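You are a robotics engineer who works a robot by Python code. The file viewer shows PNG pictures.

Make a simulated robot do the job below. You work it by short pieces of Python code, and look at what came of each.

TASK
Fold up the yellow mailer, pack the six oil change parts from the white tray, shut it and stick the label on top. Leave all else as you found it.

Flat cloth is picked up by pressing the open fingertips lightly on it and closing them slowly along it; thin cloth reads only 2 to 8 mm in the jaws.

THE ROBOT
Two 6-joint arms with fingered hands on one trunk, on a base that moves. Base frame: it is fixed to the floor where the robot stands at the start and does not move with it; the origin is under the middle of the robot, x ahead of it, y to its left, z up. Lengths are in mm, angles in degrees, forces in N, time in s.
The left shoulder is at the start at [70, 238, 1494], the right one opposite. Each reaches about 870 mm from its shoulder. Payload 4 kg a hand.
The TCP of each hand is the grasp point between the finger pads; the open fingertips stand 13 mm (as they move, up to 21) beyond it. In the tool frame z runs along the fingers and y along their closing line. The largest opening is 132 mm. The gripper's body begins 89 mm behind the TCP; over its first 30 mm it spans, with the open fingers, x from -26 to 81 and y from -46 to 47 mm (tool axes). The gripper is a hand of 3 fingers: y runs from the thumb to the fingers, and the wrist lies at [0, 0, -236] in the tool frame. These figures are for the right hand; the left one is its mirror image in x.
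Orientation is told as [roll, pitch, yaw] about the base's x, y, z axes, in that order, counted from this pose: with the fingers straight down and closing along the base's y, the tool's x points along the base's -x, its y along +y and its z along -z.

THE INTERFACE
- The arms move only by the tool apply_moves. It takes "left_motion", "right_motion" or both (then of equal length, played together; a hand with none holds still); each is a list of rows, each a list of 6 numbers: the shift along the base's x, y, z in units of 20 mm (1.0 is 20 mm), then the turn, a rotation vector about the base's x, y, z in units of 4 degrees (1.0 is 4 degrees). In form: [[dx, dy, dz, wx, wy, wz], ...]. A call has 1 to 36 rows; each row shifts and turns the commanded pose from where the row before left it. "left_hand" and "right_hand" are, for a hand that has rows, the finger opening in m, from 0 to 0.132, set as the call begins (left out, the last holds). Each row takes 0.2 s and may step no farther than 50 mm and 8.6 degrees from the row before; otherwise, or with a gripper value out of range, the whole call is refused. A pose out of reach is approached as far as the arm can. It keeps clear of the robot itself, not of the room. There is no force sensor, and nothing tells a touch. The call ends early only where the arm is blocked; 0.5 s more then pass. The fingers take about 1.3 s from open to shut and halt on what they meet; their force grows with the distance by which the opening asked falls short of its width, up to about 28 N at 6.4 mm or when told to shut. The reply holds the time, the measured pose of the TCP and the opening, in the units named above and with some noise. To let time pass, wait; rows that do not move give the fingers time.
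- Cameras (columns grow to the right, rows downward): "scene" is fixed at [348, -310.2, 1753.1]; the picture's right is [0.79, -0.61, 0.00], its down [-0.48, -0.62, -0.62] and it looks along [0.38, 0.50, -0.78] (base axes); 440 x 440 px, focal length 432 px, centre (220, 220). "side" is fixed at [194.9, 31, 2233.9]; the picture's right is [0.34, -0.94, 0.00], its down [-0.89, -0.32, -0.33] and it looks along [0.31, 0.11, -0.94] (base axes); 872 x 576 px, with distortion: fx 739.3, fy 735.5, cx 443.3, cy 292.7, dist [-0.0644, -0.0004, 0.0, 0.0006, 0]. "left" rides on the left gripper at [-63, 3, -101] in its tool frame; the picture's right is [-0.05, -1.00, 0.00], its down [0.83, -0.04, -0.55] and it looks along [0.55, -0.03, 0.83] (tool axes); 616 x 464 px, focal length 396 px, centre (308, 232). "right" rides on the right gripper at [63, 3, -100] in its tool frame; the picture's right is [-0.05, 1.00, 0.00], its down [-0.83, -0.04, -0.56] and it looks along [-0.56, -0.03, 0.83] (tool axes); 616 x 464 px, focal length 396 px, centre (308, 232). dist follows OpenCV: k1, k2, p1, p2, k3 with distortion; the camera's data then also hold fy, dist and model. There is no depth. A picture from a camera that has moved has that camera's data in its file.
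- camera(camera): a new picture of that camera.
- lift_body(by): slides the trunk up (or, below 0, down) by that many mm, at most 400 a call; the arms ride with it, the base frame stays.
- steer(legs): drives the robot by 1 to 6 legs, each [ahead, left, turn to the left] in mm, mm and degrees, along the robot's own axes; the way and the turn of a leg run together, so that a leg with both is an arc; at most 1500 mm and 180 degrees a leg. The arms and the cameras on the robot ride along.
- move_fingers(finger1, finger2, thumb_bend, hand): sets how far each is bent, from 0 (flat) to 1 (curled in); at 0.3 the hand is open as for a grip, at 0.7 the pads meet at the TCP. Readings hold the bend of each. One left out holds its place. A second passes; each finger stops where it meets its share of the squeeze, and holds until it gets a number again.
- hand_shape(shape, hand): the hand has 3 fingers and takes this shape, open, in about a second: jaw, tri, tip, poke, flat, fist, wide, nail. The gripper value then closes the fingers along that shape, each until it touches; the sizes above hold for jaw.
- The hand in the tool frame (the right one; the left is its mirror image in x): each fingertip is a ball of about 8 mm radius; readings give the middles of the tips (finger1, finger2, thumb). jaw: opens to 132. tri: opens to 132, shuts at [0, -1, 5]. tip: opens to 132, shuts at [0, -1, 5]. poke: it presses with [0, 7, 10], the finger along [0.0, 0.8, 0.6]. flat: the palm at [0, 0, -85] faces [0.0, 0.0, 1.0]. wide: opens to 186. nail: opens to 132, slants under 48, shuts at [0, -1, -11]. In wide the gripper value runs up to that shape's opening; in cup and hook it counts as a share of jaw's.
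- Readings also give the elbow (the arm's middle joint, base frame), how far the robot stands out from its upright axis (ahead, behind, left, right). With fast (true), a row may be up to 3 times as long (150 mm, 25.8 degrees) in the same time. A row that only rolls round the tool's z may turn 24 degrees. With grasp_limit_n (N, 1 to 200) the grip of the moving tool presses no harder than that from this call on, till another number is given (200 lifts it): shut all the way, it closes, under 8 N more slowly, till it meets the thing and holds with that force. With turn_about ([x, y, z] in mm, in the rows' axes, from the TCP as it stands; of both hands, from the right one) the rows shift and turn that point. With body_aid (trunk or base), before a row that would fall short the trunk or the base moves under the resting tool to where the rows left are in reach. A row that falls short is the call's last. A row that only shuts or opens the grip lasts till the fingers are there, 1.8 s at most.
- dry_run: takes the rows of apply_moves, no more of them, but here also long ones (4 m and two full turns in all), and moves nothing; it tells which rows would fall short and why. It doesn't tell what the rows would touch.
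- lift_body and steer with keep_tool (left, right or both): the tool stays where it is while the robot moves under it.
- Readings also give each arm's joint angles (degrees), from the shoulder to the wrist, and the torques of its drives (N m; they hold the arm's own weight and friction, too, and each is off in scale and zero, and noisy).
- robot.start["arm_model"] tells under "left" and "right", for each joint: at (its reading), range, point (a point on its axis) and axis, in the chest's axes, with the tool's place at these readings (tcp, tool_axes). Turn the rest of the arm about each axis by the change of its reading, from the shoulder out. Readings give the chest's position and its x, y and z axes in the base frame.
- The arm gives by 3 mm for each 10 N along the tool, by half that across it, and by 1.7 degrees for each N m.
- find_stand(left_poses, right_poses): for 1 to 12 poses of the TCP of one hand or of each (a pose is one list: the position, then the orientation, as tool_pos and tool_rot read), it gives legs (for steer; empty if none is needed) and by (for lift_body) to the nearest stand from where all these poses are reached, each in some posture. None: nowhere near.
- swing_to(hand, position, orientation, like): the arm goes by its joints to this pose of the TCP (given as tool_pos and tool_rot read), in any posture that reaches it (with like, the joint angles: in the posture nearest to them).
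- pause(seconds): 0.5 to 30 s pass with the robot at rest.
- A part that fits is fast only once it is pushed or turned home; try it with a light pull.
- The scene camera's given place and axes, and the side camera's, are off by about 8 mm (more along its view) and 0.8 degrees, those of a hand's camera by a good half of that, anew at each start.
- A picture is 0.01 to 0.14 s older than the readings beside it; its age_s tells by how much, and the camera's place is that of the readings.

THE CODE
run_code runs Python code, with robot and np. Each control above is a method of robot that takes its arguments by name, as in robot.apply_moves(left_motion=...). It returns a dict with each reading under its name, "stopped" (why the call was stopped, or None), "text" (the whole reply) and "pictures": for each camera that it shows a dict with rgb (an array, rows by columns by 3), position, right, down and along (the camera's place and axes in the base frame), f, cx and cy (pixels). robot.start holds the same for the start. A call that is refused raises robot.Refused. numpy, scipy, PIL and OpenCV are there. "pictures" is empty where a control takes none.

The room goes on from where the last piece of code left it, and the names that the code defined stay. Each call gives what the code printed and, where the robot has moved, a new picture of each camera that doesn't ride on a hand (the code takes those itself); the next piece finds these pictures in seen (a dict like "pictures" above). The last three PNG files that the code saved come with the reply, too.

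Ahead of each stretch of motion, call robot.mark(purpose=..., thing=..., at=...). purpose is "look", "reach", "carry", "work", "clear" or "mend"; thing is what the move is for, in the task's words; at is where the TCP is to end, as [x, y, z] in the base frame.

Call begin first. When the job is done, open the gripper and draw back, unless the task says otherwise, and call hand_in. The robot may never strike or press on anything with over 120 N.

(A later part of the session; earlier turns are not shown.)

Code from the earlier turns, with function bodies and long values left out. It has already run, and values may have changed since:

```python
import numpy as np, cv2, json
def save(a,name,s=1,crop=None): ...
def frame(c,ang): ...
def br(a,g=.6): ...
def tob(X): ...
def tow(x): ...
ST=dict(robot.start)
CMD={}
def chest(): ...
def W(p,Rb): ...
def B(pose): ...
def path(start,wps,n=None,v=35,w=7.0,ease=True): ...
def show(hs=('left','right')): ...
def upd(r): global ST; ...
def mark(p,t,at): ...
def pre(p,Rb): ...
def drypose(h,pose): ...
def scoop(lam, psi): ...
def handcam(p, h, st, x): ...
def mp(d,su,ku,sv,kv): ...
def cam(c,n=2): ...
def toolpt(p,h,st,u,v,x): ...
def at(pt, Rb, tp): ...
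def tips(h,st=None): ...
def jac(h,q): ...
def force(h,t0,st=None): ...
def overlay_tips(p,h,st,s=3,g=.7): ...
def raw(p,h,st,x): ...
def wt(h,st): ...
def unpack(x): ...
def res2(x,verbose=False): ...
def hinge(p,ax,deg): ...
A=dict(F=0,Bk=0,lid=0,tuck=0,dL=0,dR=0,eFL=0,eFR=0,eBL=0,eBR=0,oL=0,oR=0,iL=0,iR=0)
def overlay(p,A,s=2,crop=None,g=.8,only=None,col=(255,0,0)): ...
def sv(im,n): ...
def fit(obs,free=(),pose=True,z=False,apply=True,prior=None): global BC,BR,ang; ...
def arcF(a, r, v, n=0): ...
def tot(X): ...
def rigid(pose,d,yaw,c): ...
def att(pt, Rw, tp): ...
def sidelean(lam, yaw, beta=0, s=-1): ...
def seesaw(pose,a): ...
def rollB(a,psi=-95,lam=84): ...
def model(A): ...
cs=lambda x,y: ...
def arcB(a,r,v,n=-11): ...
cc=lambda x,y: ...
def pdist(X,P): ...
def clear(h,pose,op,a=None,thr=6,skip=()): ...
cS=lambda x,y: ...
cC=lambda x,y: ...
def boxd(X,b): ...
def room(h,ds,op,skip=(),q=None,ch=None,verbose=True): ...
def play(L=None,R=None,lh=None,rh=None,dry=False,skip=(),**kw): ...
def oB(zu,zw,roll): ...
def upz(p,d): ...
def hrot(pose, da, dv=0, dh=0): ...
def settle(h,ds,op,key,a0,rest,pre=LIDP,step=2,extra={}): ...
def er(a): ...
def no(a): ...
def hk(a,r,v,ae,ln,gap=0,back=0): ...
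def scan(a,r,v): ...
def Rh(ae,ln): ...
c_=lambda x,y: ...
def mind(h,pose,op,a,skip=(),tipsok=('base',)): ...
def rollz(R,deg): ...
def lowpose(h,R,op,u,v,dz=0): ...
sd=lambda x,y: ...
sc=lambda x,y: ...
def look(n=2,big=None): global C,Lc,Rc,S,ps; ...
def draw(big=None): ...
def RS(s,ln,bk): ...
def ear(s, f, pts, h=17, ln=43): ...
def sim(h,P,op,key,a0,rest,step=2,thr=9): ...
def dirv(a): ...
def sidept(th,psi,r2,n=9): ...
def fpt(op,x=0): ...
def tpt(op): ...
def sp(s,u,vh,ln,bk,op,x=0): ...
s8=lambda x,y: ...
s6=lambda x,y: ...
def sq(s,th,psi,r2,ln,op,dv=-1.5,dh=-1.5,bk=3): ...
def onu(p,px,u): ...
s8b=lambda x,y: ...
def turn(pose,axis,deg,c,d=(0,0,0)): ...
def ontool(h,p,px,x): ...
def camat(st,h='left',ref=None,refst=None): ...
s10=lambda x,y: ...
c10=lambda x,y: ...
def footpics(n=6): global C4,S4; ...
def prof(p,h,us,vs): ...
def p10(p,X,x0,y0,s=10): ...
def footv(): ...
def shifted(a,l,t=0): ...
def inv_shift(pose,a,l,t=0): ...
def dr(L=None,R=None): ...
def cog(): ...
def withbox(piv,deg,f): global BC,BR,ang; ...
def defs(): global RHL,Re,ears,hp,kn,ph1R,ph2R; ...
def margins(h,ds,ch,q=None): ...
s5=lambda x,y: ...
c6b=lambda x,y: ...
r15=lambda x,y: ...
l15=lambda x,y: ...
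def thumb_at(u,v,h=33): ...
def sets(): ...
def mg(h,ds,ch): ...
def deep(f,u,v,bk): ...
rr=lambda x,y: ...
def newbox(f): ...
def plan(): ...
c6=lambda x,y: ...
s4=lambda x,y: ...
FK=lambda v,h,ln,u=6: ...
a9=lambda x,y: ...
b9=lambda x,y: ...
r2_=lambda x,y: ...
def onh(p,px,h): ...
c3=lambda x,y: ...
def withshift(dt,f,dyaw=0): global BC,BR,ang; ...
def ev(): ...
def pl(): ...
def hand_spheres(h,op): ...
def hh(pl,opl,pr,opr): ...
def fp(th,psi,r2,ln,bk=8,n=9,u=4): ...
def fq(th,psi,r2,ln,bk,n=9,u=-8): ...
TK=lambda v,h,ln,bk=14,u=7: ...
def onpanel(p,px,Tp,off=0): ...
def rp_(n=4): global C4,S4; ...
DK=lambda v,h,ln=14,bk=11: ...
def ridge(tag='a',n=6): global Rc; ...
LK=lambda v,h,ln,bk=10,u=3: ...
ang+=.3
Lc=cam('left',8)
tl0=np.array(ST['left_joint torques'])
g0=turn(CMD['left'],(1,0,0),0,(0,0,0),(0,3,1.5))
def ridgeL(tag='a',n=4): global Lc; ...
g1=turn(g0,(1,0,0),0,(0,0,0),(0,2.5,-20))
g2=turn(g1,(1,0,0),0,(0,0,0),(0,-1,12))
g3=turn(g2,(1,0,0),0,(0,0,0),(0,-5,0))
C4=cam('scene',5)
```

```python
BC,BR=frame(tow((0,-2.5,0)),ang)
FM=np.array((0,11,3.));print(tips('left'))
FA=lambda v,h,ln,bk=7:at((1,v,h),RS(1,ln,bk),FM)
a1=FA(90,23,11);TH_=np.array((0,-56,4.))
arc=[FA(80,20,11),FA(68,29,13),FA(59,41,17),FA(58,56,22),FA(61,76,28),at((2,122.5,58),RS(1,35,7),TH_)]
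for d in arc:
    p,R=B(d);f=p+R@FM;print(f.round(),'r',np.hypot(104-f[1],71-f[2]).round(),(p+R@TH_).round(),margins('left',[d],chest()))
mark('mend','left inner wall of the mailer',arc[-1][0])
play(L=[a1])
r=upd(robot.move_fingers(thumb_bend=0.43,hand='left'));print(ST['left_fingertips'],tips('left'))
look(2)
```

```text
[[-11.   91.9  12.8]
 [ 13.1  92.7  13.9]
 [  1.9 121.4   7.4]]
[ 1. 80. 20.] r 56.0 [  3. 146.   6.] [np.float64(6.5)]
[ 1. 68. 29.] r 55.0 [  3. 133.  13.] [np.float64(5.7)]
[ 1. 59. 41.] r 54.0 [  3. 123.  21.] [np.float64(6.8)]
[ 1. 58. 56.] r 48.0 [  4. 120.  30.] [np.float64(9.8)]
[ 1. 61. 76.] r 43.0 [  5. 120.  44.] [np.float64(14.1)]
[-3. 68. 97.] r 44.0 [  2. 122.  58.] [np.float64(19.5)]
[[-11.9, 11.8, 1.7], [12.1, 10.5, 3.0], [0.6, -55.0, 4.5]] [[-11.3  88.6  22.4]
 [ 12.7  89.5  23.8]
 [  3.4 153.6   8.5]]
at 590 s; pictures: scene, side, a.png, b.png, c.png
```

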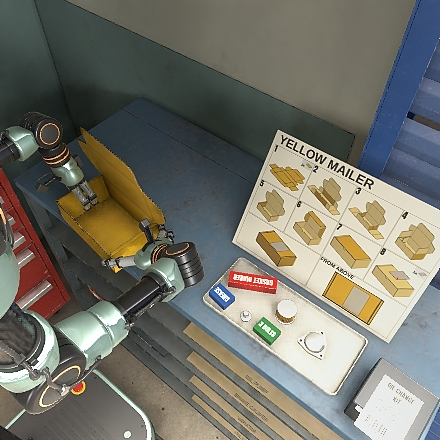

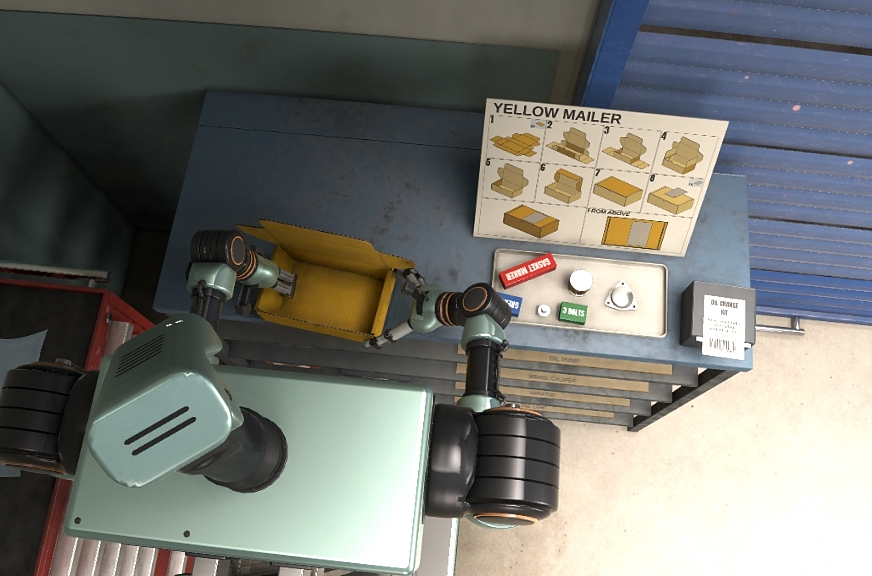

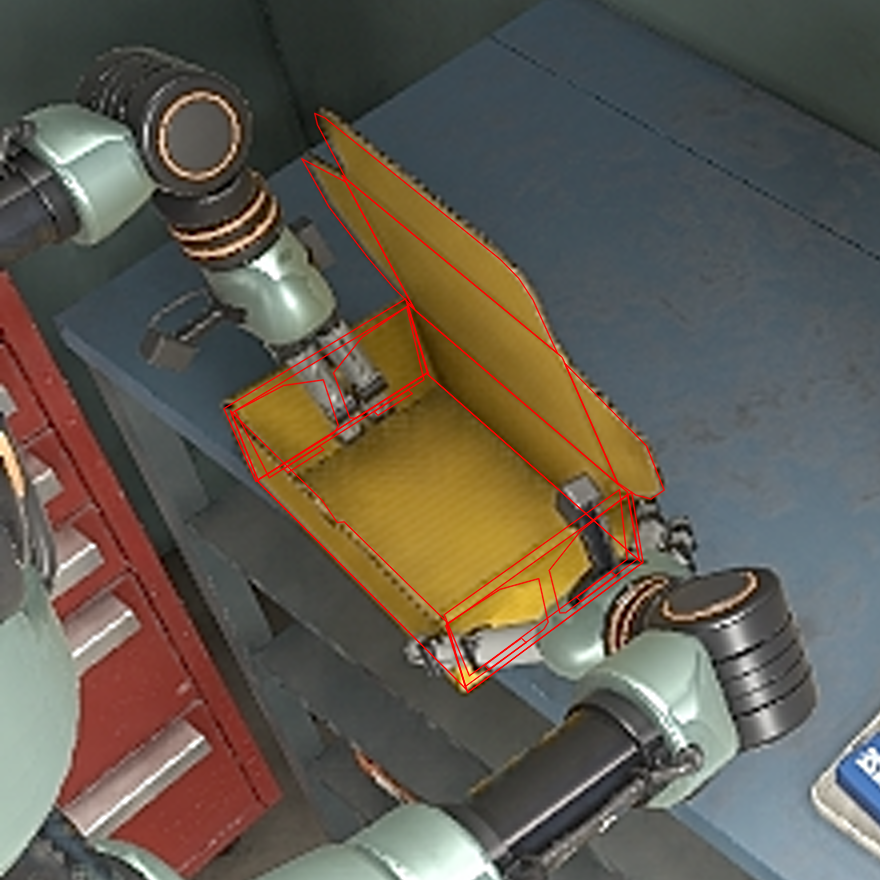

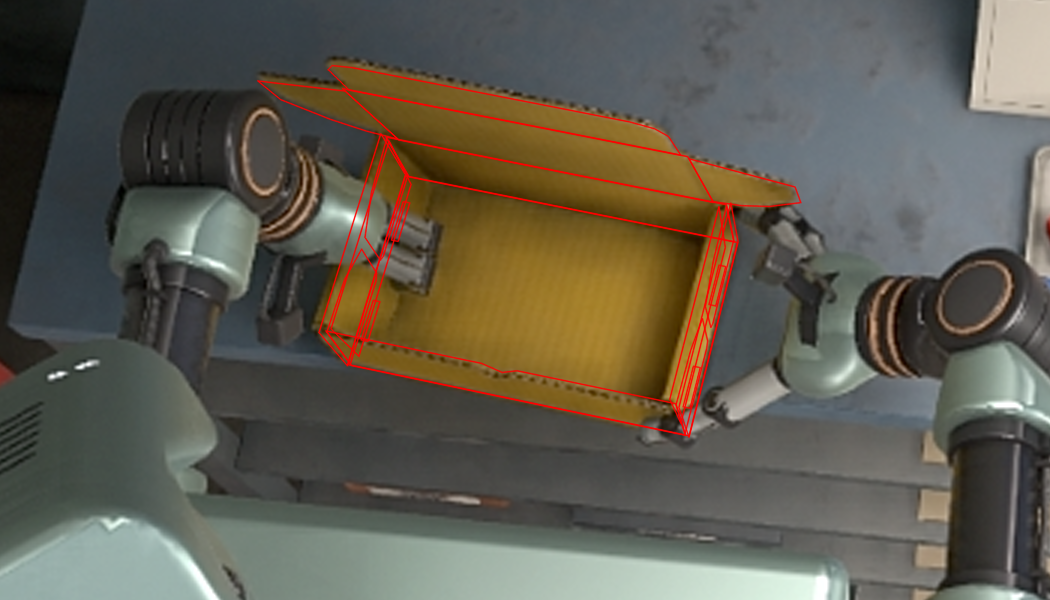

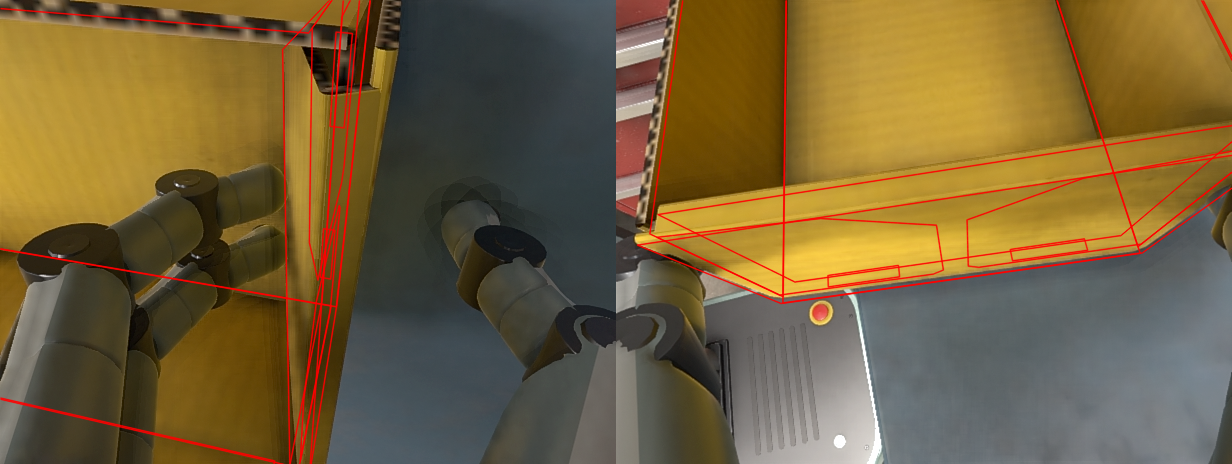

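```python
BC,BR=frame(tow((0,1.2,0)),ang)
TH_=np.array((0,-55,4.5))
arc=[FA(72,32,12),FA(62,46,17),FA(62,72,26),at((2,122.5,58),RS(1,35,7),TH_)]
play(L=path(CMD['left'],arc,v=14));A.update(oL=90,iL=109);print(ST['left_fingertips'],tips('left'),tips('right'));show();look(2)
```

```text
[[-11.9, 11.8, 1.7], [12.1, 9.8, 3.7], [0.3, -54.4, 5.0]] [[-16.2  69.8  97.3]
 [  8.   70.3  97.5]
 [  0.8 122.5  58.9]] [[  75.  -105.1   41.1]
 [  89.9 -126.5   25.4]
 [ -78.   -99.4   40.4]]
left box pos [-3.7 80.5 93.5] meas-cmd [-1.5  0.6  0.7] rot dev [ 0.3  0.1 -0. ] w 52.3 fingers q [-0.4, 10.5, 0.0, 94.5, 45.4, -91.0, -96.5] tq [6.41, 0.24, -0.13, 6.1, 1.45, -0.39, -0.02]
right box pos [  -3.4 -107.7   37.6] meas-cmd [ 1.9 -1.1 -0.6] rot dev [-0.  -0.1  0.3] w 138.6 fingers q [-4.3, -3.1, 0.0, 78.7, 53.3, -73.7, -3.5] tq [6.93, -3.93, -0.14, 5.4, 1.11, 0.17, 0.02]
at 592 s; pictures: scene, side, a.png, b.png, c.png
```

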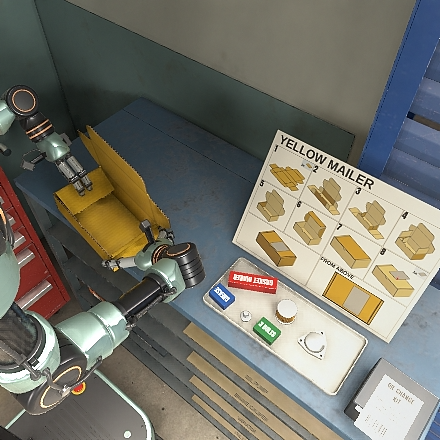

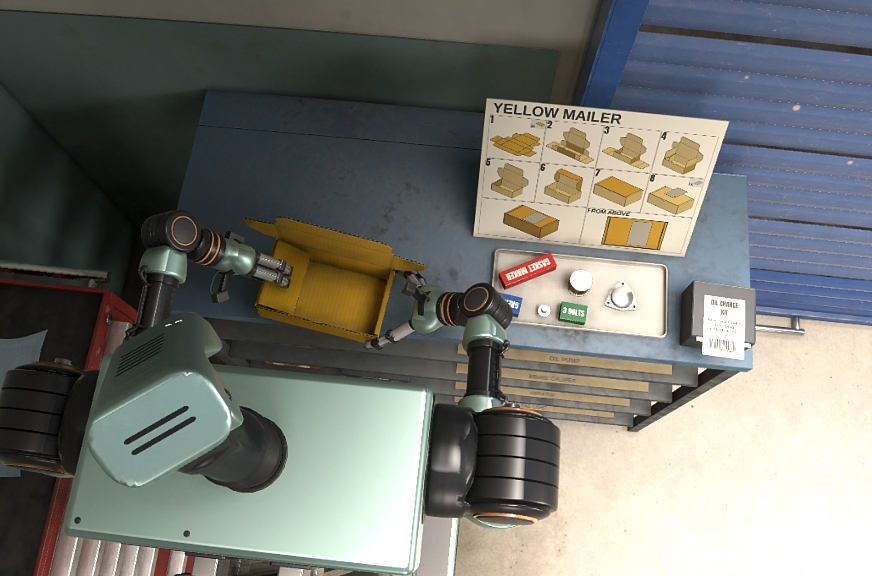

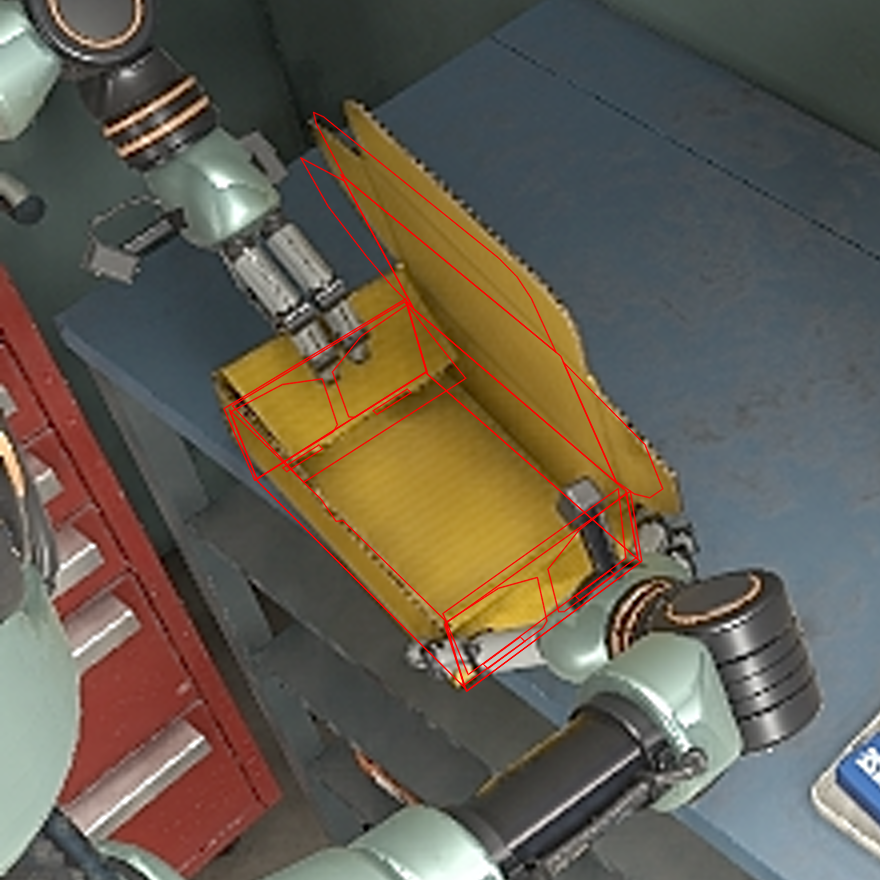

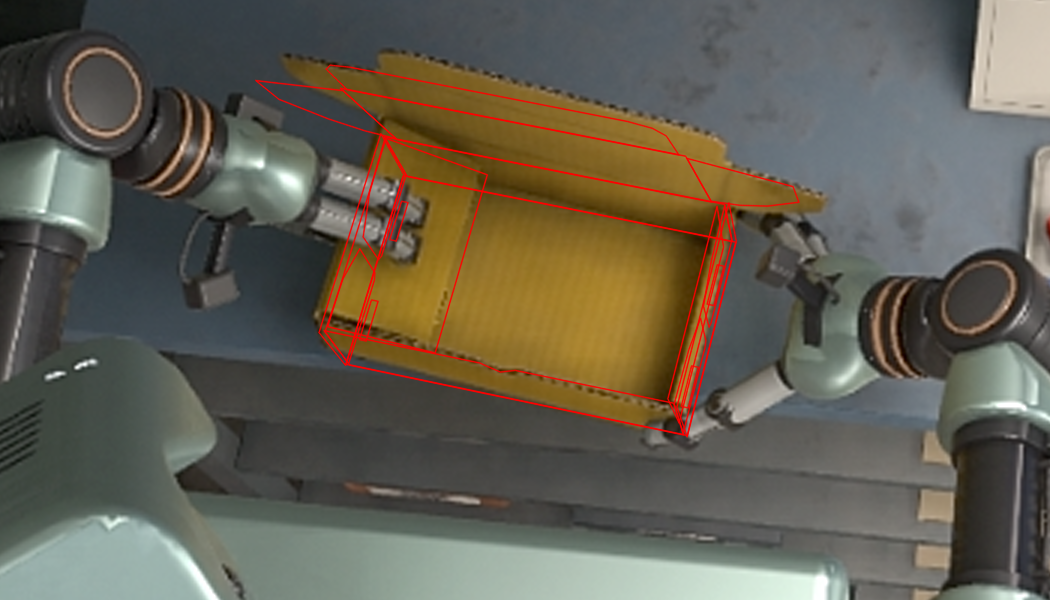

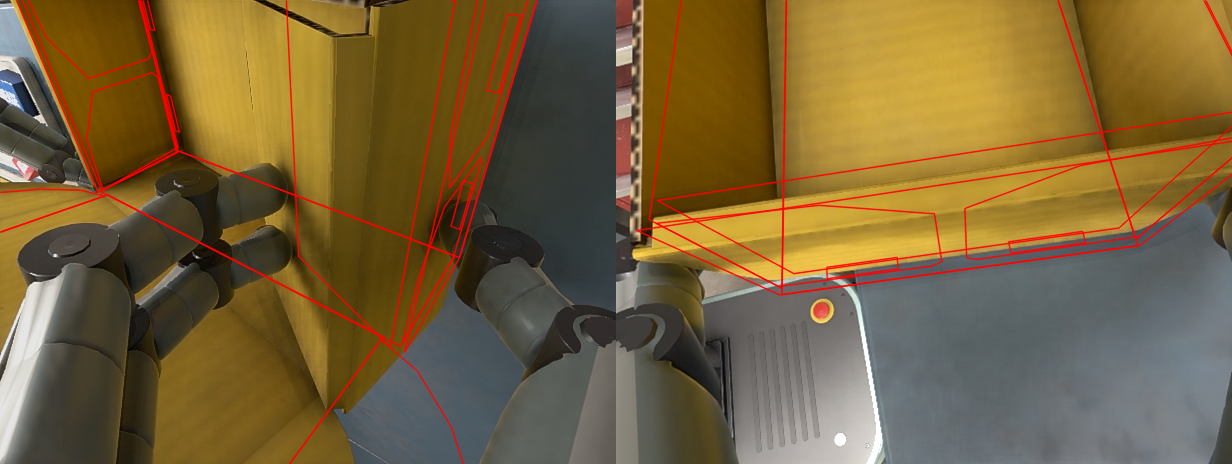

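```python
TL_=(0,-18,4);L1=LK(163,41.5,64,6);R1=B(L1)[1]
TO=(0,-54,4)
wp=[at((2,128,36),RS(1,40,7),TO),at((2,150,24),RS(1,54,6),TO),W((1,176,80),R1)]
for d in wp+[L1]:
    p,R=B(d);print(p.round(),(p+R@np.array(TO)).round(),(p+R@np.array((0,53,5))).round(),clear('left',d,90,{'oL':50},thr=8))
P=path(CMD['left'],wp,v=16)
if play(L=P,dry=True,lh=90):
    mark('mend','left side wall of the mailer',L1[0])
    play(L=P,lh=90);A.update(oL=50,iL=109);print(ST['left_fingertips'],tips('left'),tips('right'));show();look(3)
```

```text
[-3. 89. 73.] [  2. 128.  36.] [ -6.  45. 103.] ['eFL:Ttip 7', 'eBL:Ttip 6', 'oL:T1 0', 'iL:T1 -11']
[ -3. 121.  70.] [  2. 150.  24.] [ -7.  86. 109.] ['oL:Ttip 2']
[  1. 176.  80.] [  6. 196.  30.] [ -4. 148. 125.] []
[  1. 159.  59.] [  6. 179.   9.] [ -4. 131. 104.] ['table:Ttip 2']
left room {}
left rows 8 ik err 0.0 margin 17 maxstep 10 end q [  21.   23.    0.   39.   81.  -98. -131.] []
every row is in reach

[[-11.5, 53.1, 6.0], [11.8, 53.6, 6.2], [-0.9, -54.2, 3.9]] [[-16.6 146.7 124.2]
 [  6.5 146.3 127. ]
 [  3.8 195.6  30.3]] [[  75.7 -102.9   41.5]
 [  90.1 -125.    26.3]
 [ -76.7  -96.1   40.2]]
left box pos [ -0.5 175.4  80.5] meas-cmd [-1.5 -0.6  0.5] rot dev [-0.1  0.1 -0.1] w 92.7 wide q [19.4, 23.5, 0.0, 41.5, 81.3, -97.4, -129.6] tq [9.14, 5.51, -0.14, 4.94, 0.54, -0.49, 0.04]
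right box pos [  -3.1 -105.6   38.4] meas-cmd [2.2 1.  0.2] rot dev [-0.  -0.1 -0.1] w 138.3 fingers q [-4.4, -3.4, 0.0, 78.9, 53.0, -73.3, -3.3] tq [5.76, -1.86, -0.2, 5.15, 0.57, -0.01, -0.02]
at 595 s; pictures: scene, side, a.png, b.png, c.png
```

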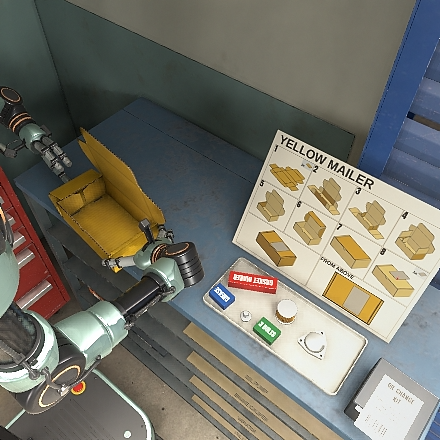

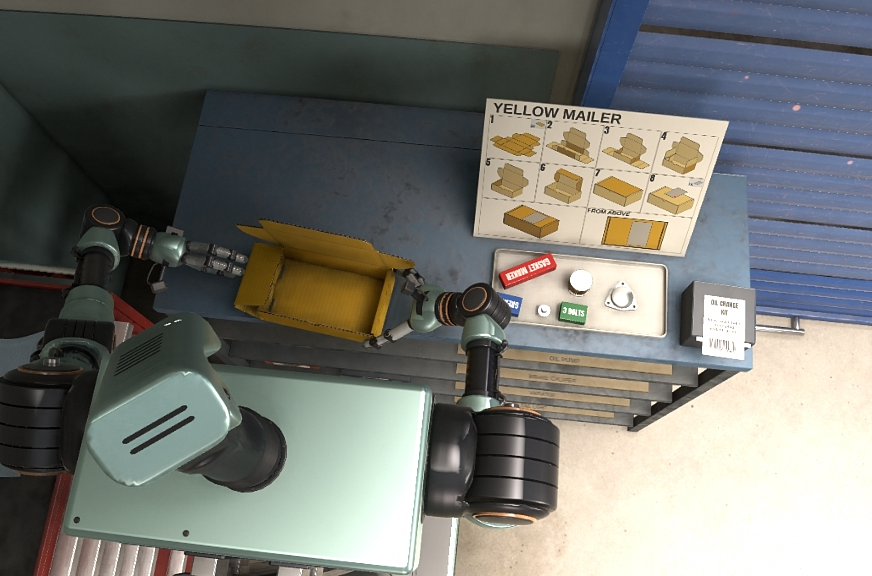

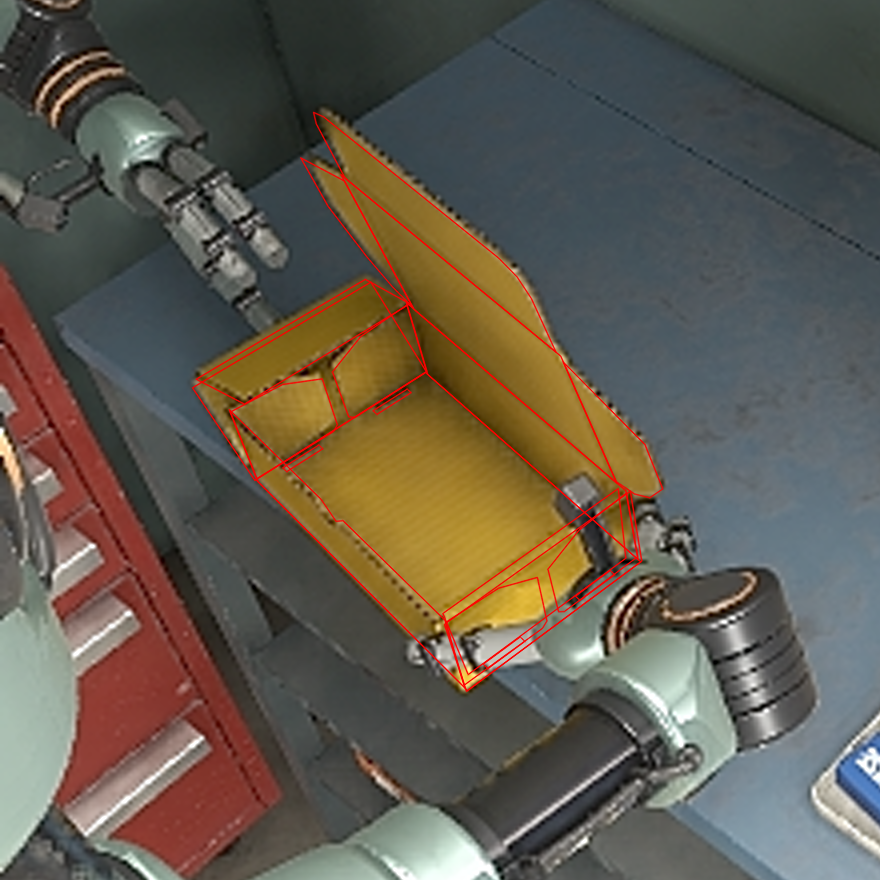

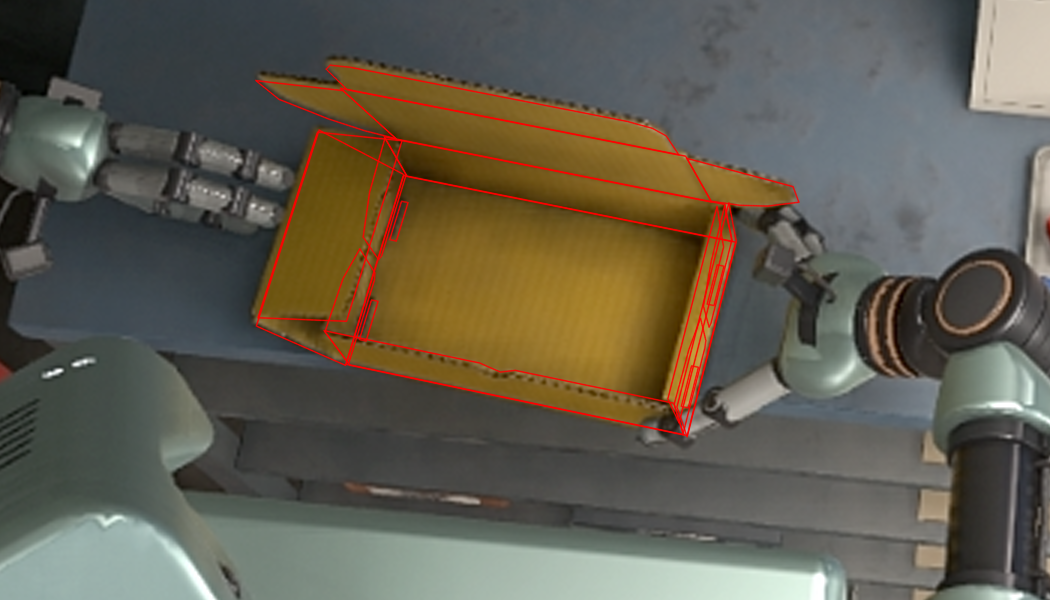

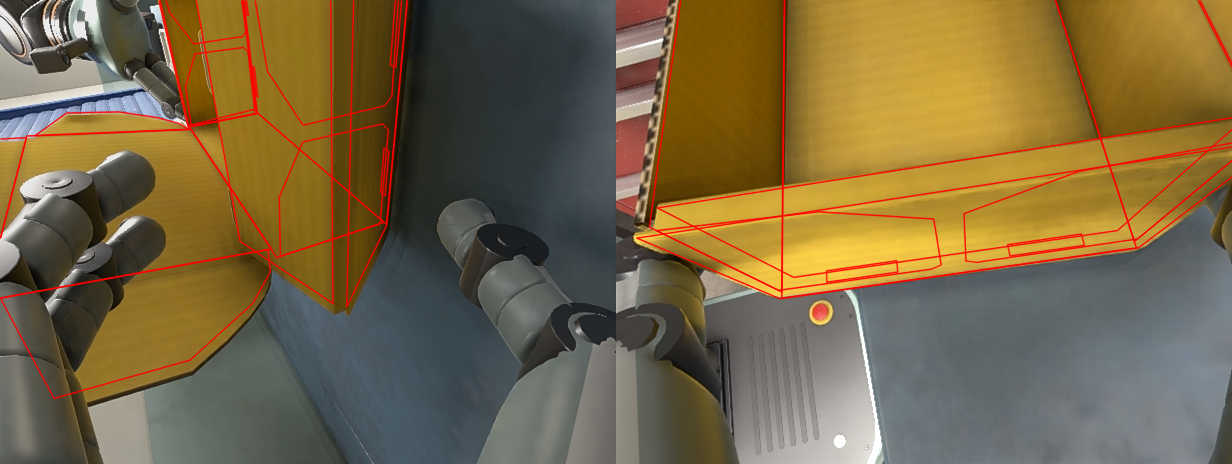

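```python
TL_=(0,-19,4);L1=LK(163.5,41.5,65,6)
Pb=path(CMD['left'],[LK(186,52,65,6),LK(176,40,65,6),L1],v=9)
print([clear('left',d,20,thr=6) for d in Pb])
Pc=[turn(L1,(1,0,0),t,(0,113.5,-0.5)) for t in(4,10,16,22,28,34,39,42.5)]
p,R=B(Pc[-1]);print(p+R@np.array(TL_),p+R@np.array((-12,18,5)))
play(L=Pb[:4],lh=20);print(ST['left_fingertips'])
if ST['left_width']<26:
    mark('work','yellow mailer: raise the left side wall',Pc[-1][0])
    play(L=Pb[4:]+Pc);A.update(oL=91,iL=109);print(ST['left_fingertips'],tips('left'),tips('right'));show();look(3)
```

```text
[[], [], [], ['iL:Atip 2'], ['oL:Ttip 4', 'iL:Atip 0'], ['oL:Ttip 1', 'iL:Atip -1']]
[  3.  122.   64.2] [-12.4  88.4  76.3]
[[-12.2, 20.9, 6.8], [12.2, 20.8, 6.4], [0.1, -28.1, 3.7]]
at 596 s; pictures: scene, side
```

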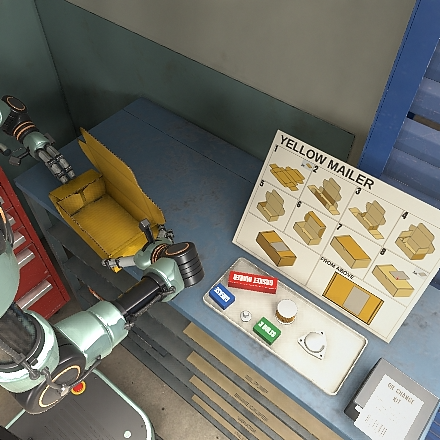

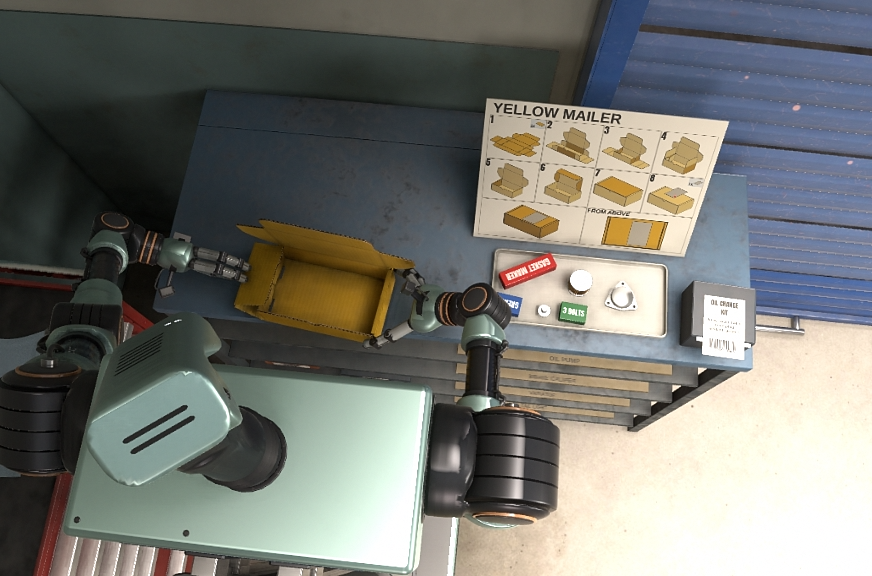

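```python
L1=LK(162,40,65,6)
Pb2=path(CMD['left'],[L1],v=7)
Pc=[turn(L1,(1,0,0),t,(0,113.5,-0.5)) for t in(4,10,16,22,28,34,39,42.5)]
p,R=B(Pc[-1]);print(p+R@np.array(TL_),p+R@np.array((-12,18,5)))
mark('work','yellow mailer: raise the left side wall',Pc[-1][0])
play(L=Pb2+Pc);A.update(oL=91,iL=109);print(ST['left_fingertips'],tips('left'),tips('right'));show();look(3)
```

```text
[  3.  121.9  62.1] [-12.4  88.3  74.2]
[[-11.7, 16.9, 5.0], [11.4, 17.8, 4.6], [-0.5, -20.0, 3.8]] [[-14.7  88.   74.3]
 [  8.1  85.6  76.8]
 [ -0.1 121.7  62.5]] [[  75.3 -103.9   42.4]
 [  89.8 -125.9   27.1]
 [ -77.2  -97.9   41.2]]
left box pos [ -1.7 104.6  73.5] meas-cmd [-2.7 -1.3  0.5] rot dev [ 0.3 -0.  -0.1] w 20.8 wide q [1.8, 6.7, 0.0, 93.2, 29.1, -94.2, -99.3] tq [6.85, -0.34, -0.15, 6.22, 0.78, -0.24, -0.03]
right box pos [  -3.5 -106.9   39.3] meas-cmd [ 1.8 -0.3  1.1] rot dev [ 0.1 -0.1  0.2] w 138.3 fingers q [-4.4, -3.3, 0.0, 78.8, 53.1, -73.4, -3.3] tq [6.27, -2.89, -0.35, 5.16, 1.0, 0.05, -0.01]
at 599 s; pictures: scene, side, a.png, b.png, c.png
```

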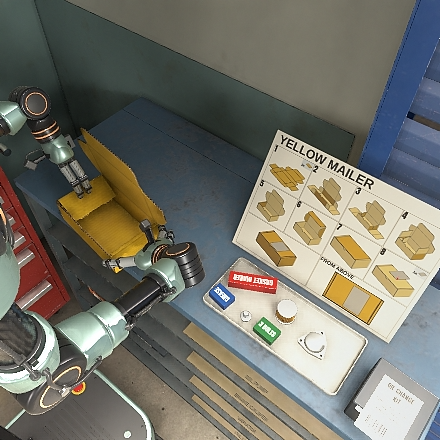

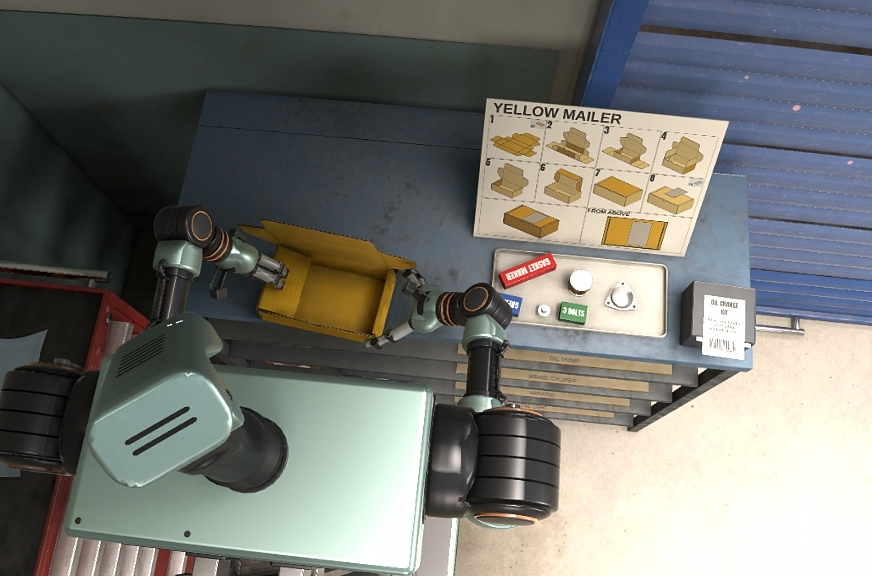

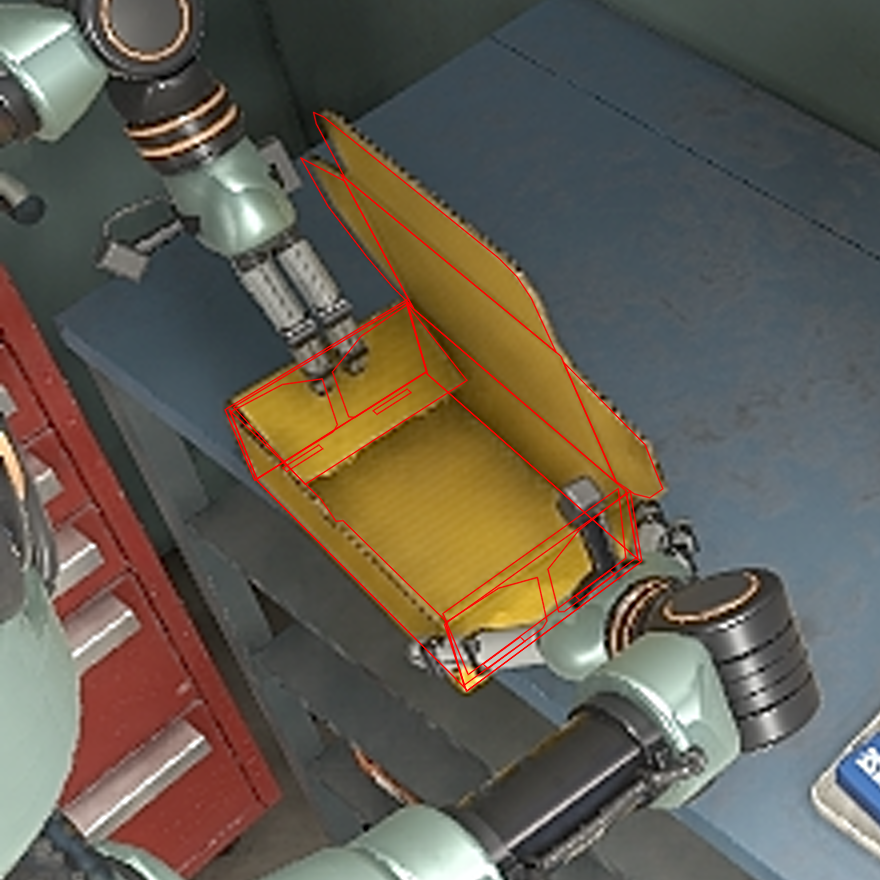

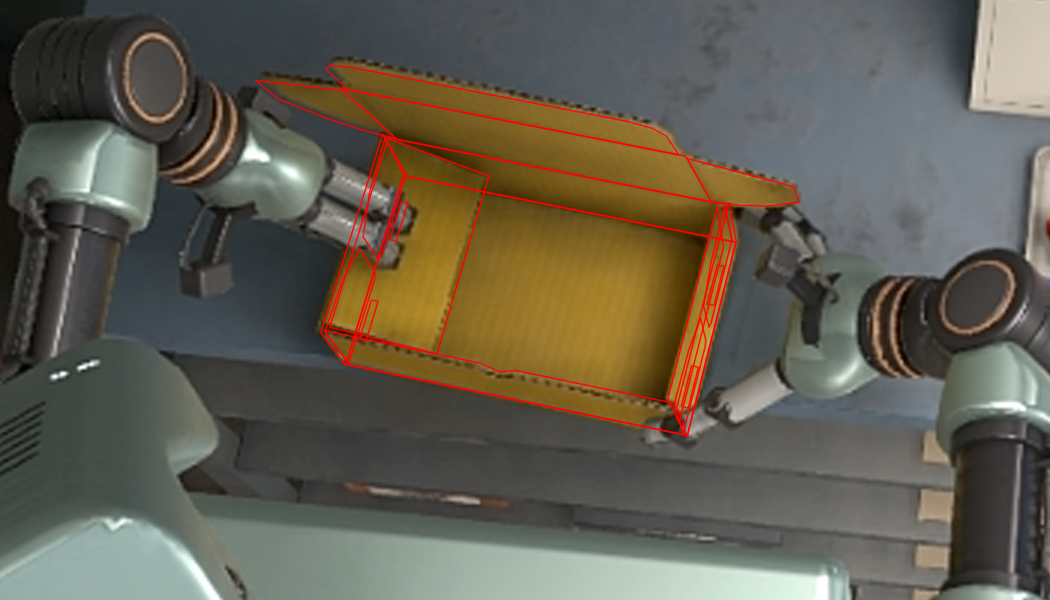

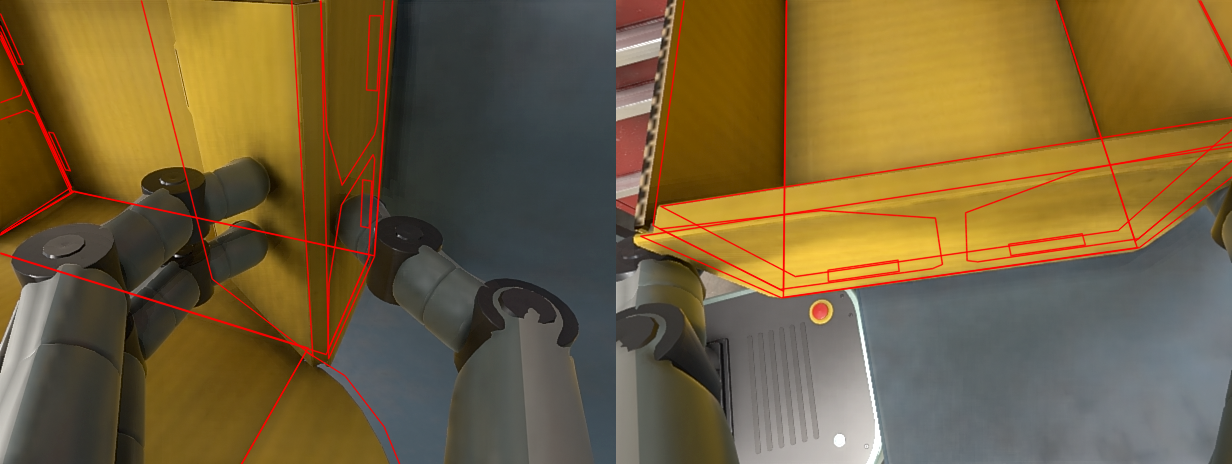

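```python
TL_=(0,-20,3.8)
s1=LK(120.5,56,14,6)
p,R=B(s1);print(p,p+R@np.array((-12,17.5,5)))
mark('work','yellow mailer: fold the left inner wall down',s1[0])
play(L=path(CMD['left'],[s1],v=5,w=4));print(ST['left_fingertips'],tips('left'))
tl0=np.array(ST['left_joint torques'])
s2=turn(s1,(1,0,0),0,(0,0,0),(0,3.5,-9))
play(L=path(s1,[s2],n=5,ease=False),lh=0)
A.update(iL=160);print(ST['left_fingertips'],ST['left_width'],tips('left'),tips('right'),force('left',tl0));show();look(3)
```

```text
[  2.1 102.   64.5] [-9.8 83.8 62.6]
[[-11.6, 18.2, 5.5], [11.4, 17.8, 4.6], [0.2, -19.3, 4.1]] [[ -9.9  84.9  64.3]
 [ 13.   85.3  67.4]
 [  2.9 121.5  58.1]]
[[-12.2, 9.4, 2.5], [11.5, 8.8, 2.7], [-0.3, -11.8, 1.7]] 14.3 [[-11.2  97.1  56.8]
 [ 12.5  97.5  58.9]
 [  1.2 117.8  53.9]] [[  75.7 -108.    42.1]
 [  88.5 -129.2   25.6]
 [ -79.3 -102.1   40.8]] [ 1.6 -0.5 -2.8]
left box pos [  1.  106.8  58.3] meas-cmd [-1.1  1.3  2.9] rot dev [ 0.4  0.1 -0.3] w 14.3 wide q [-0.7, 1.5, 0.0, 95.4, 15.5, -90.5, -96.9] tq [5.45, -1.79, -0.19, 4.9, 1.23, -0.36, -0.01]
right box pos [  -4.9 -110.1   37.6] meas-cmd [ 0.4 -3.5 -0.6] rot dev [-0.  -0.2  0.2] w 138.8 fingers q [-4.4, -3.1, 0.0, 78.9, 53.3, -73.4, -3.4] tq [6.71, -5.42, -0.39, 4.97, 1.15, -0.07, -0.02]
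at 601 s; pictures: scene, side, a.png, b.png, c.png
```

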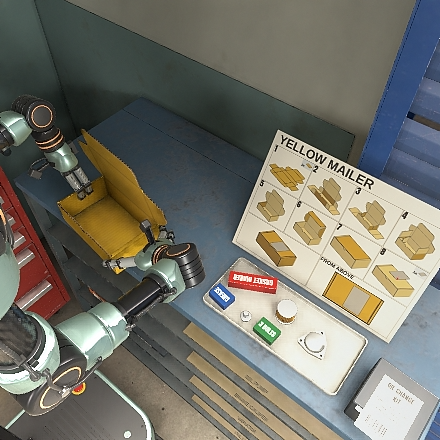

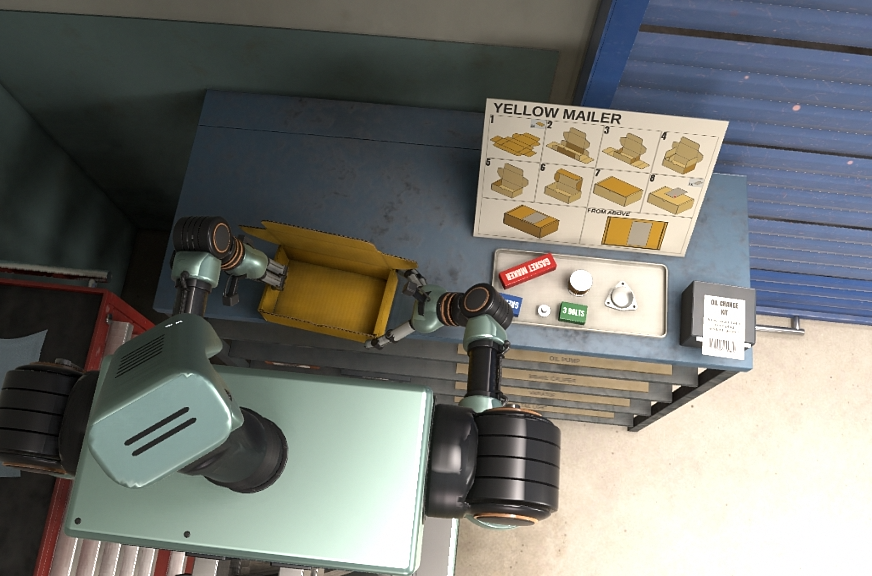

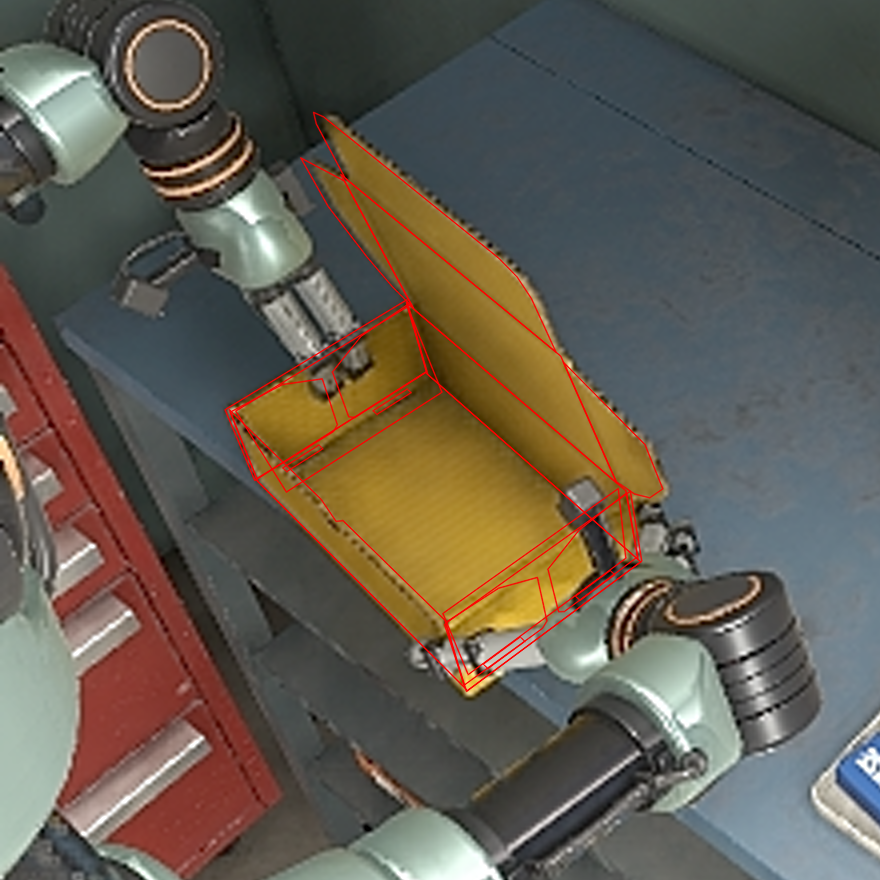

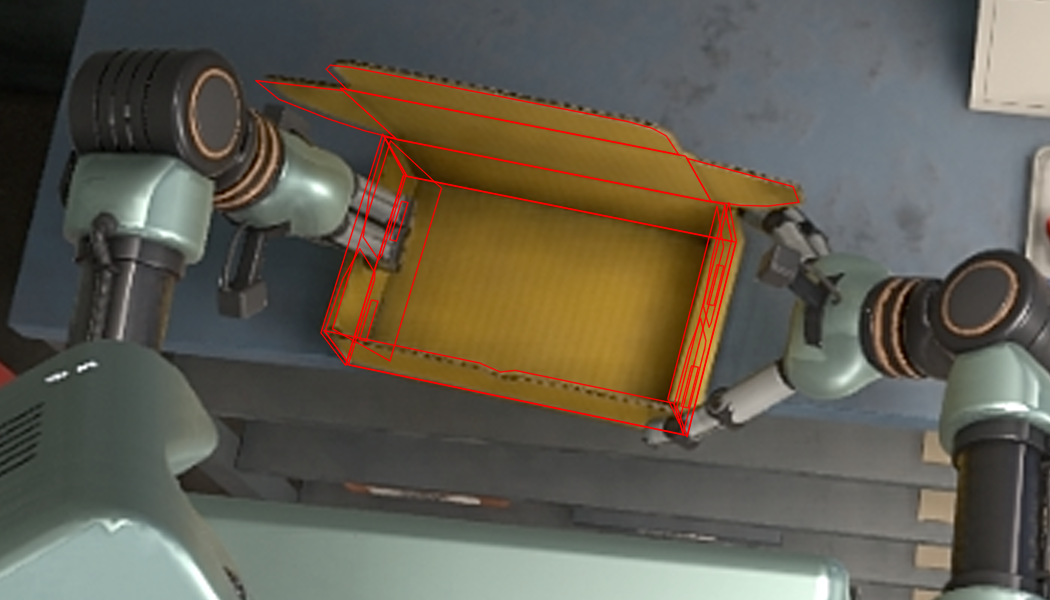

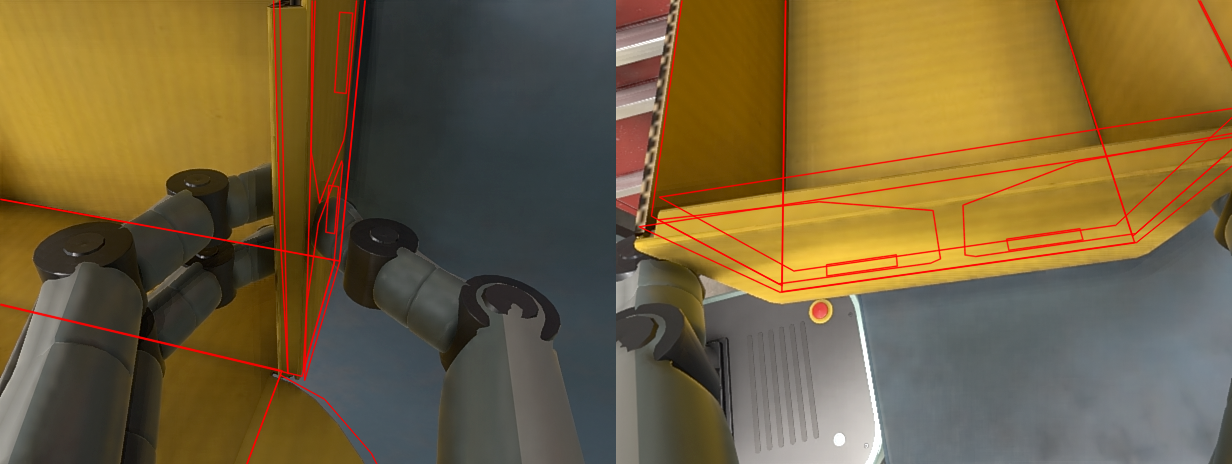

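```python
C4=cam('scene',10);S4=cam('side',10);Lc=cam('left',6)
save(br(C4['rgb'],.8),'a.png',14,(55,170,120,225))
save(br(S4['rgb'],.8),'b.png',14,(250,245,305,320))
save(br(Lc['rgb'],.8),'c.png',10,(250,0,340,50))
sv(overlay(C4,A,14,crop=(55,170,120,225)),'d.png')
for px in((270,7),(304,7)):print(onu(Lc,px,-63.7))
```

```text
[-63.7 107.   82.5]
[-63.7 112.2  80.5]
at 601 s; pictures: b.png, c.png, d.png
```

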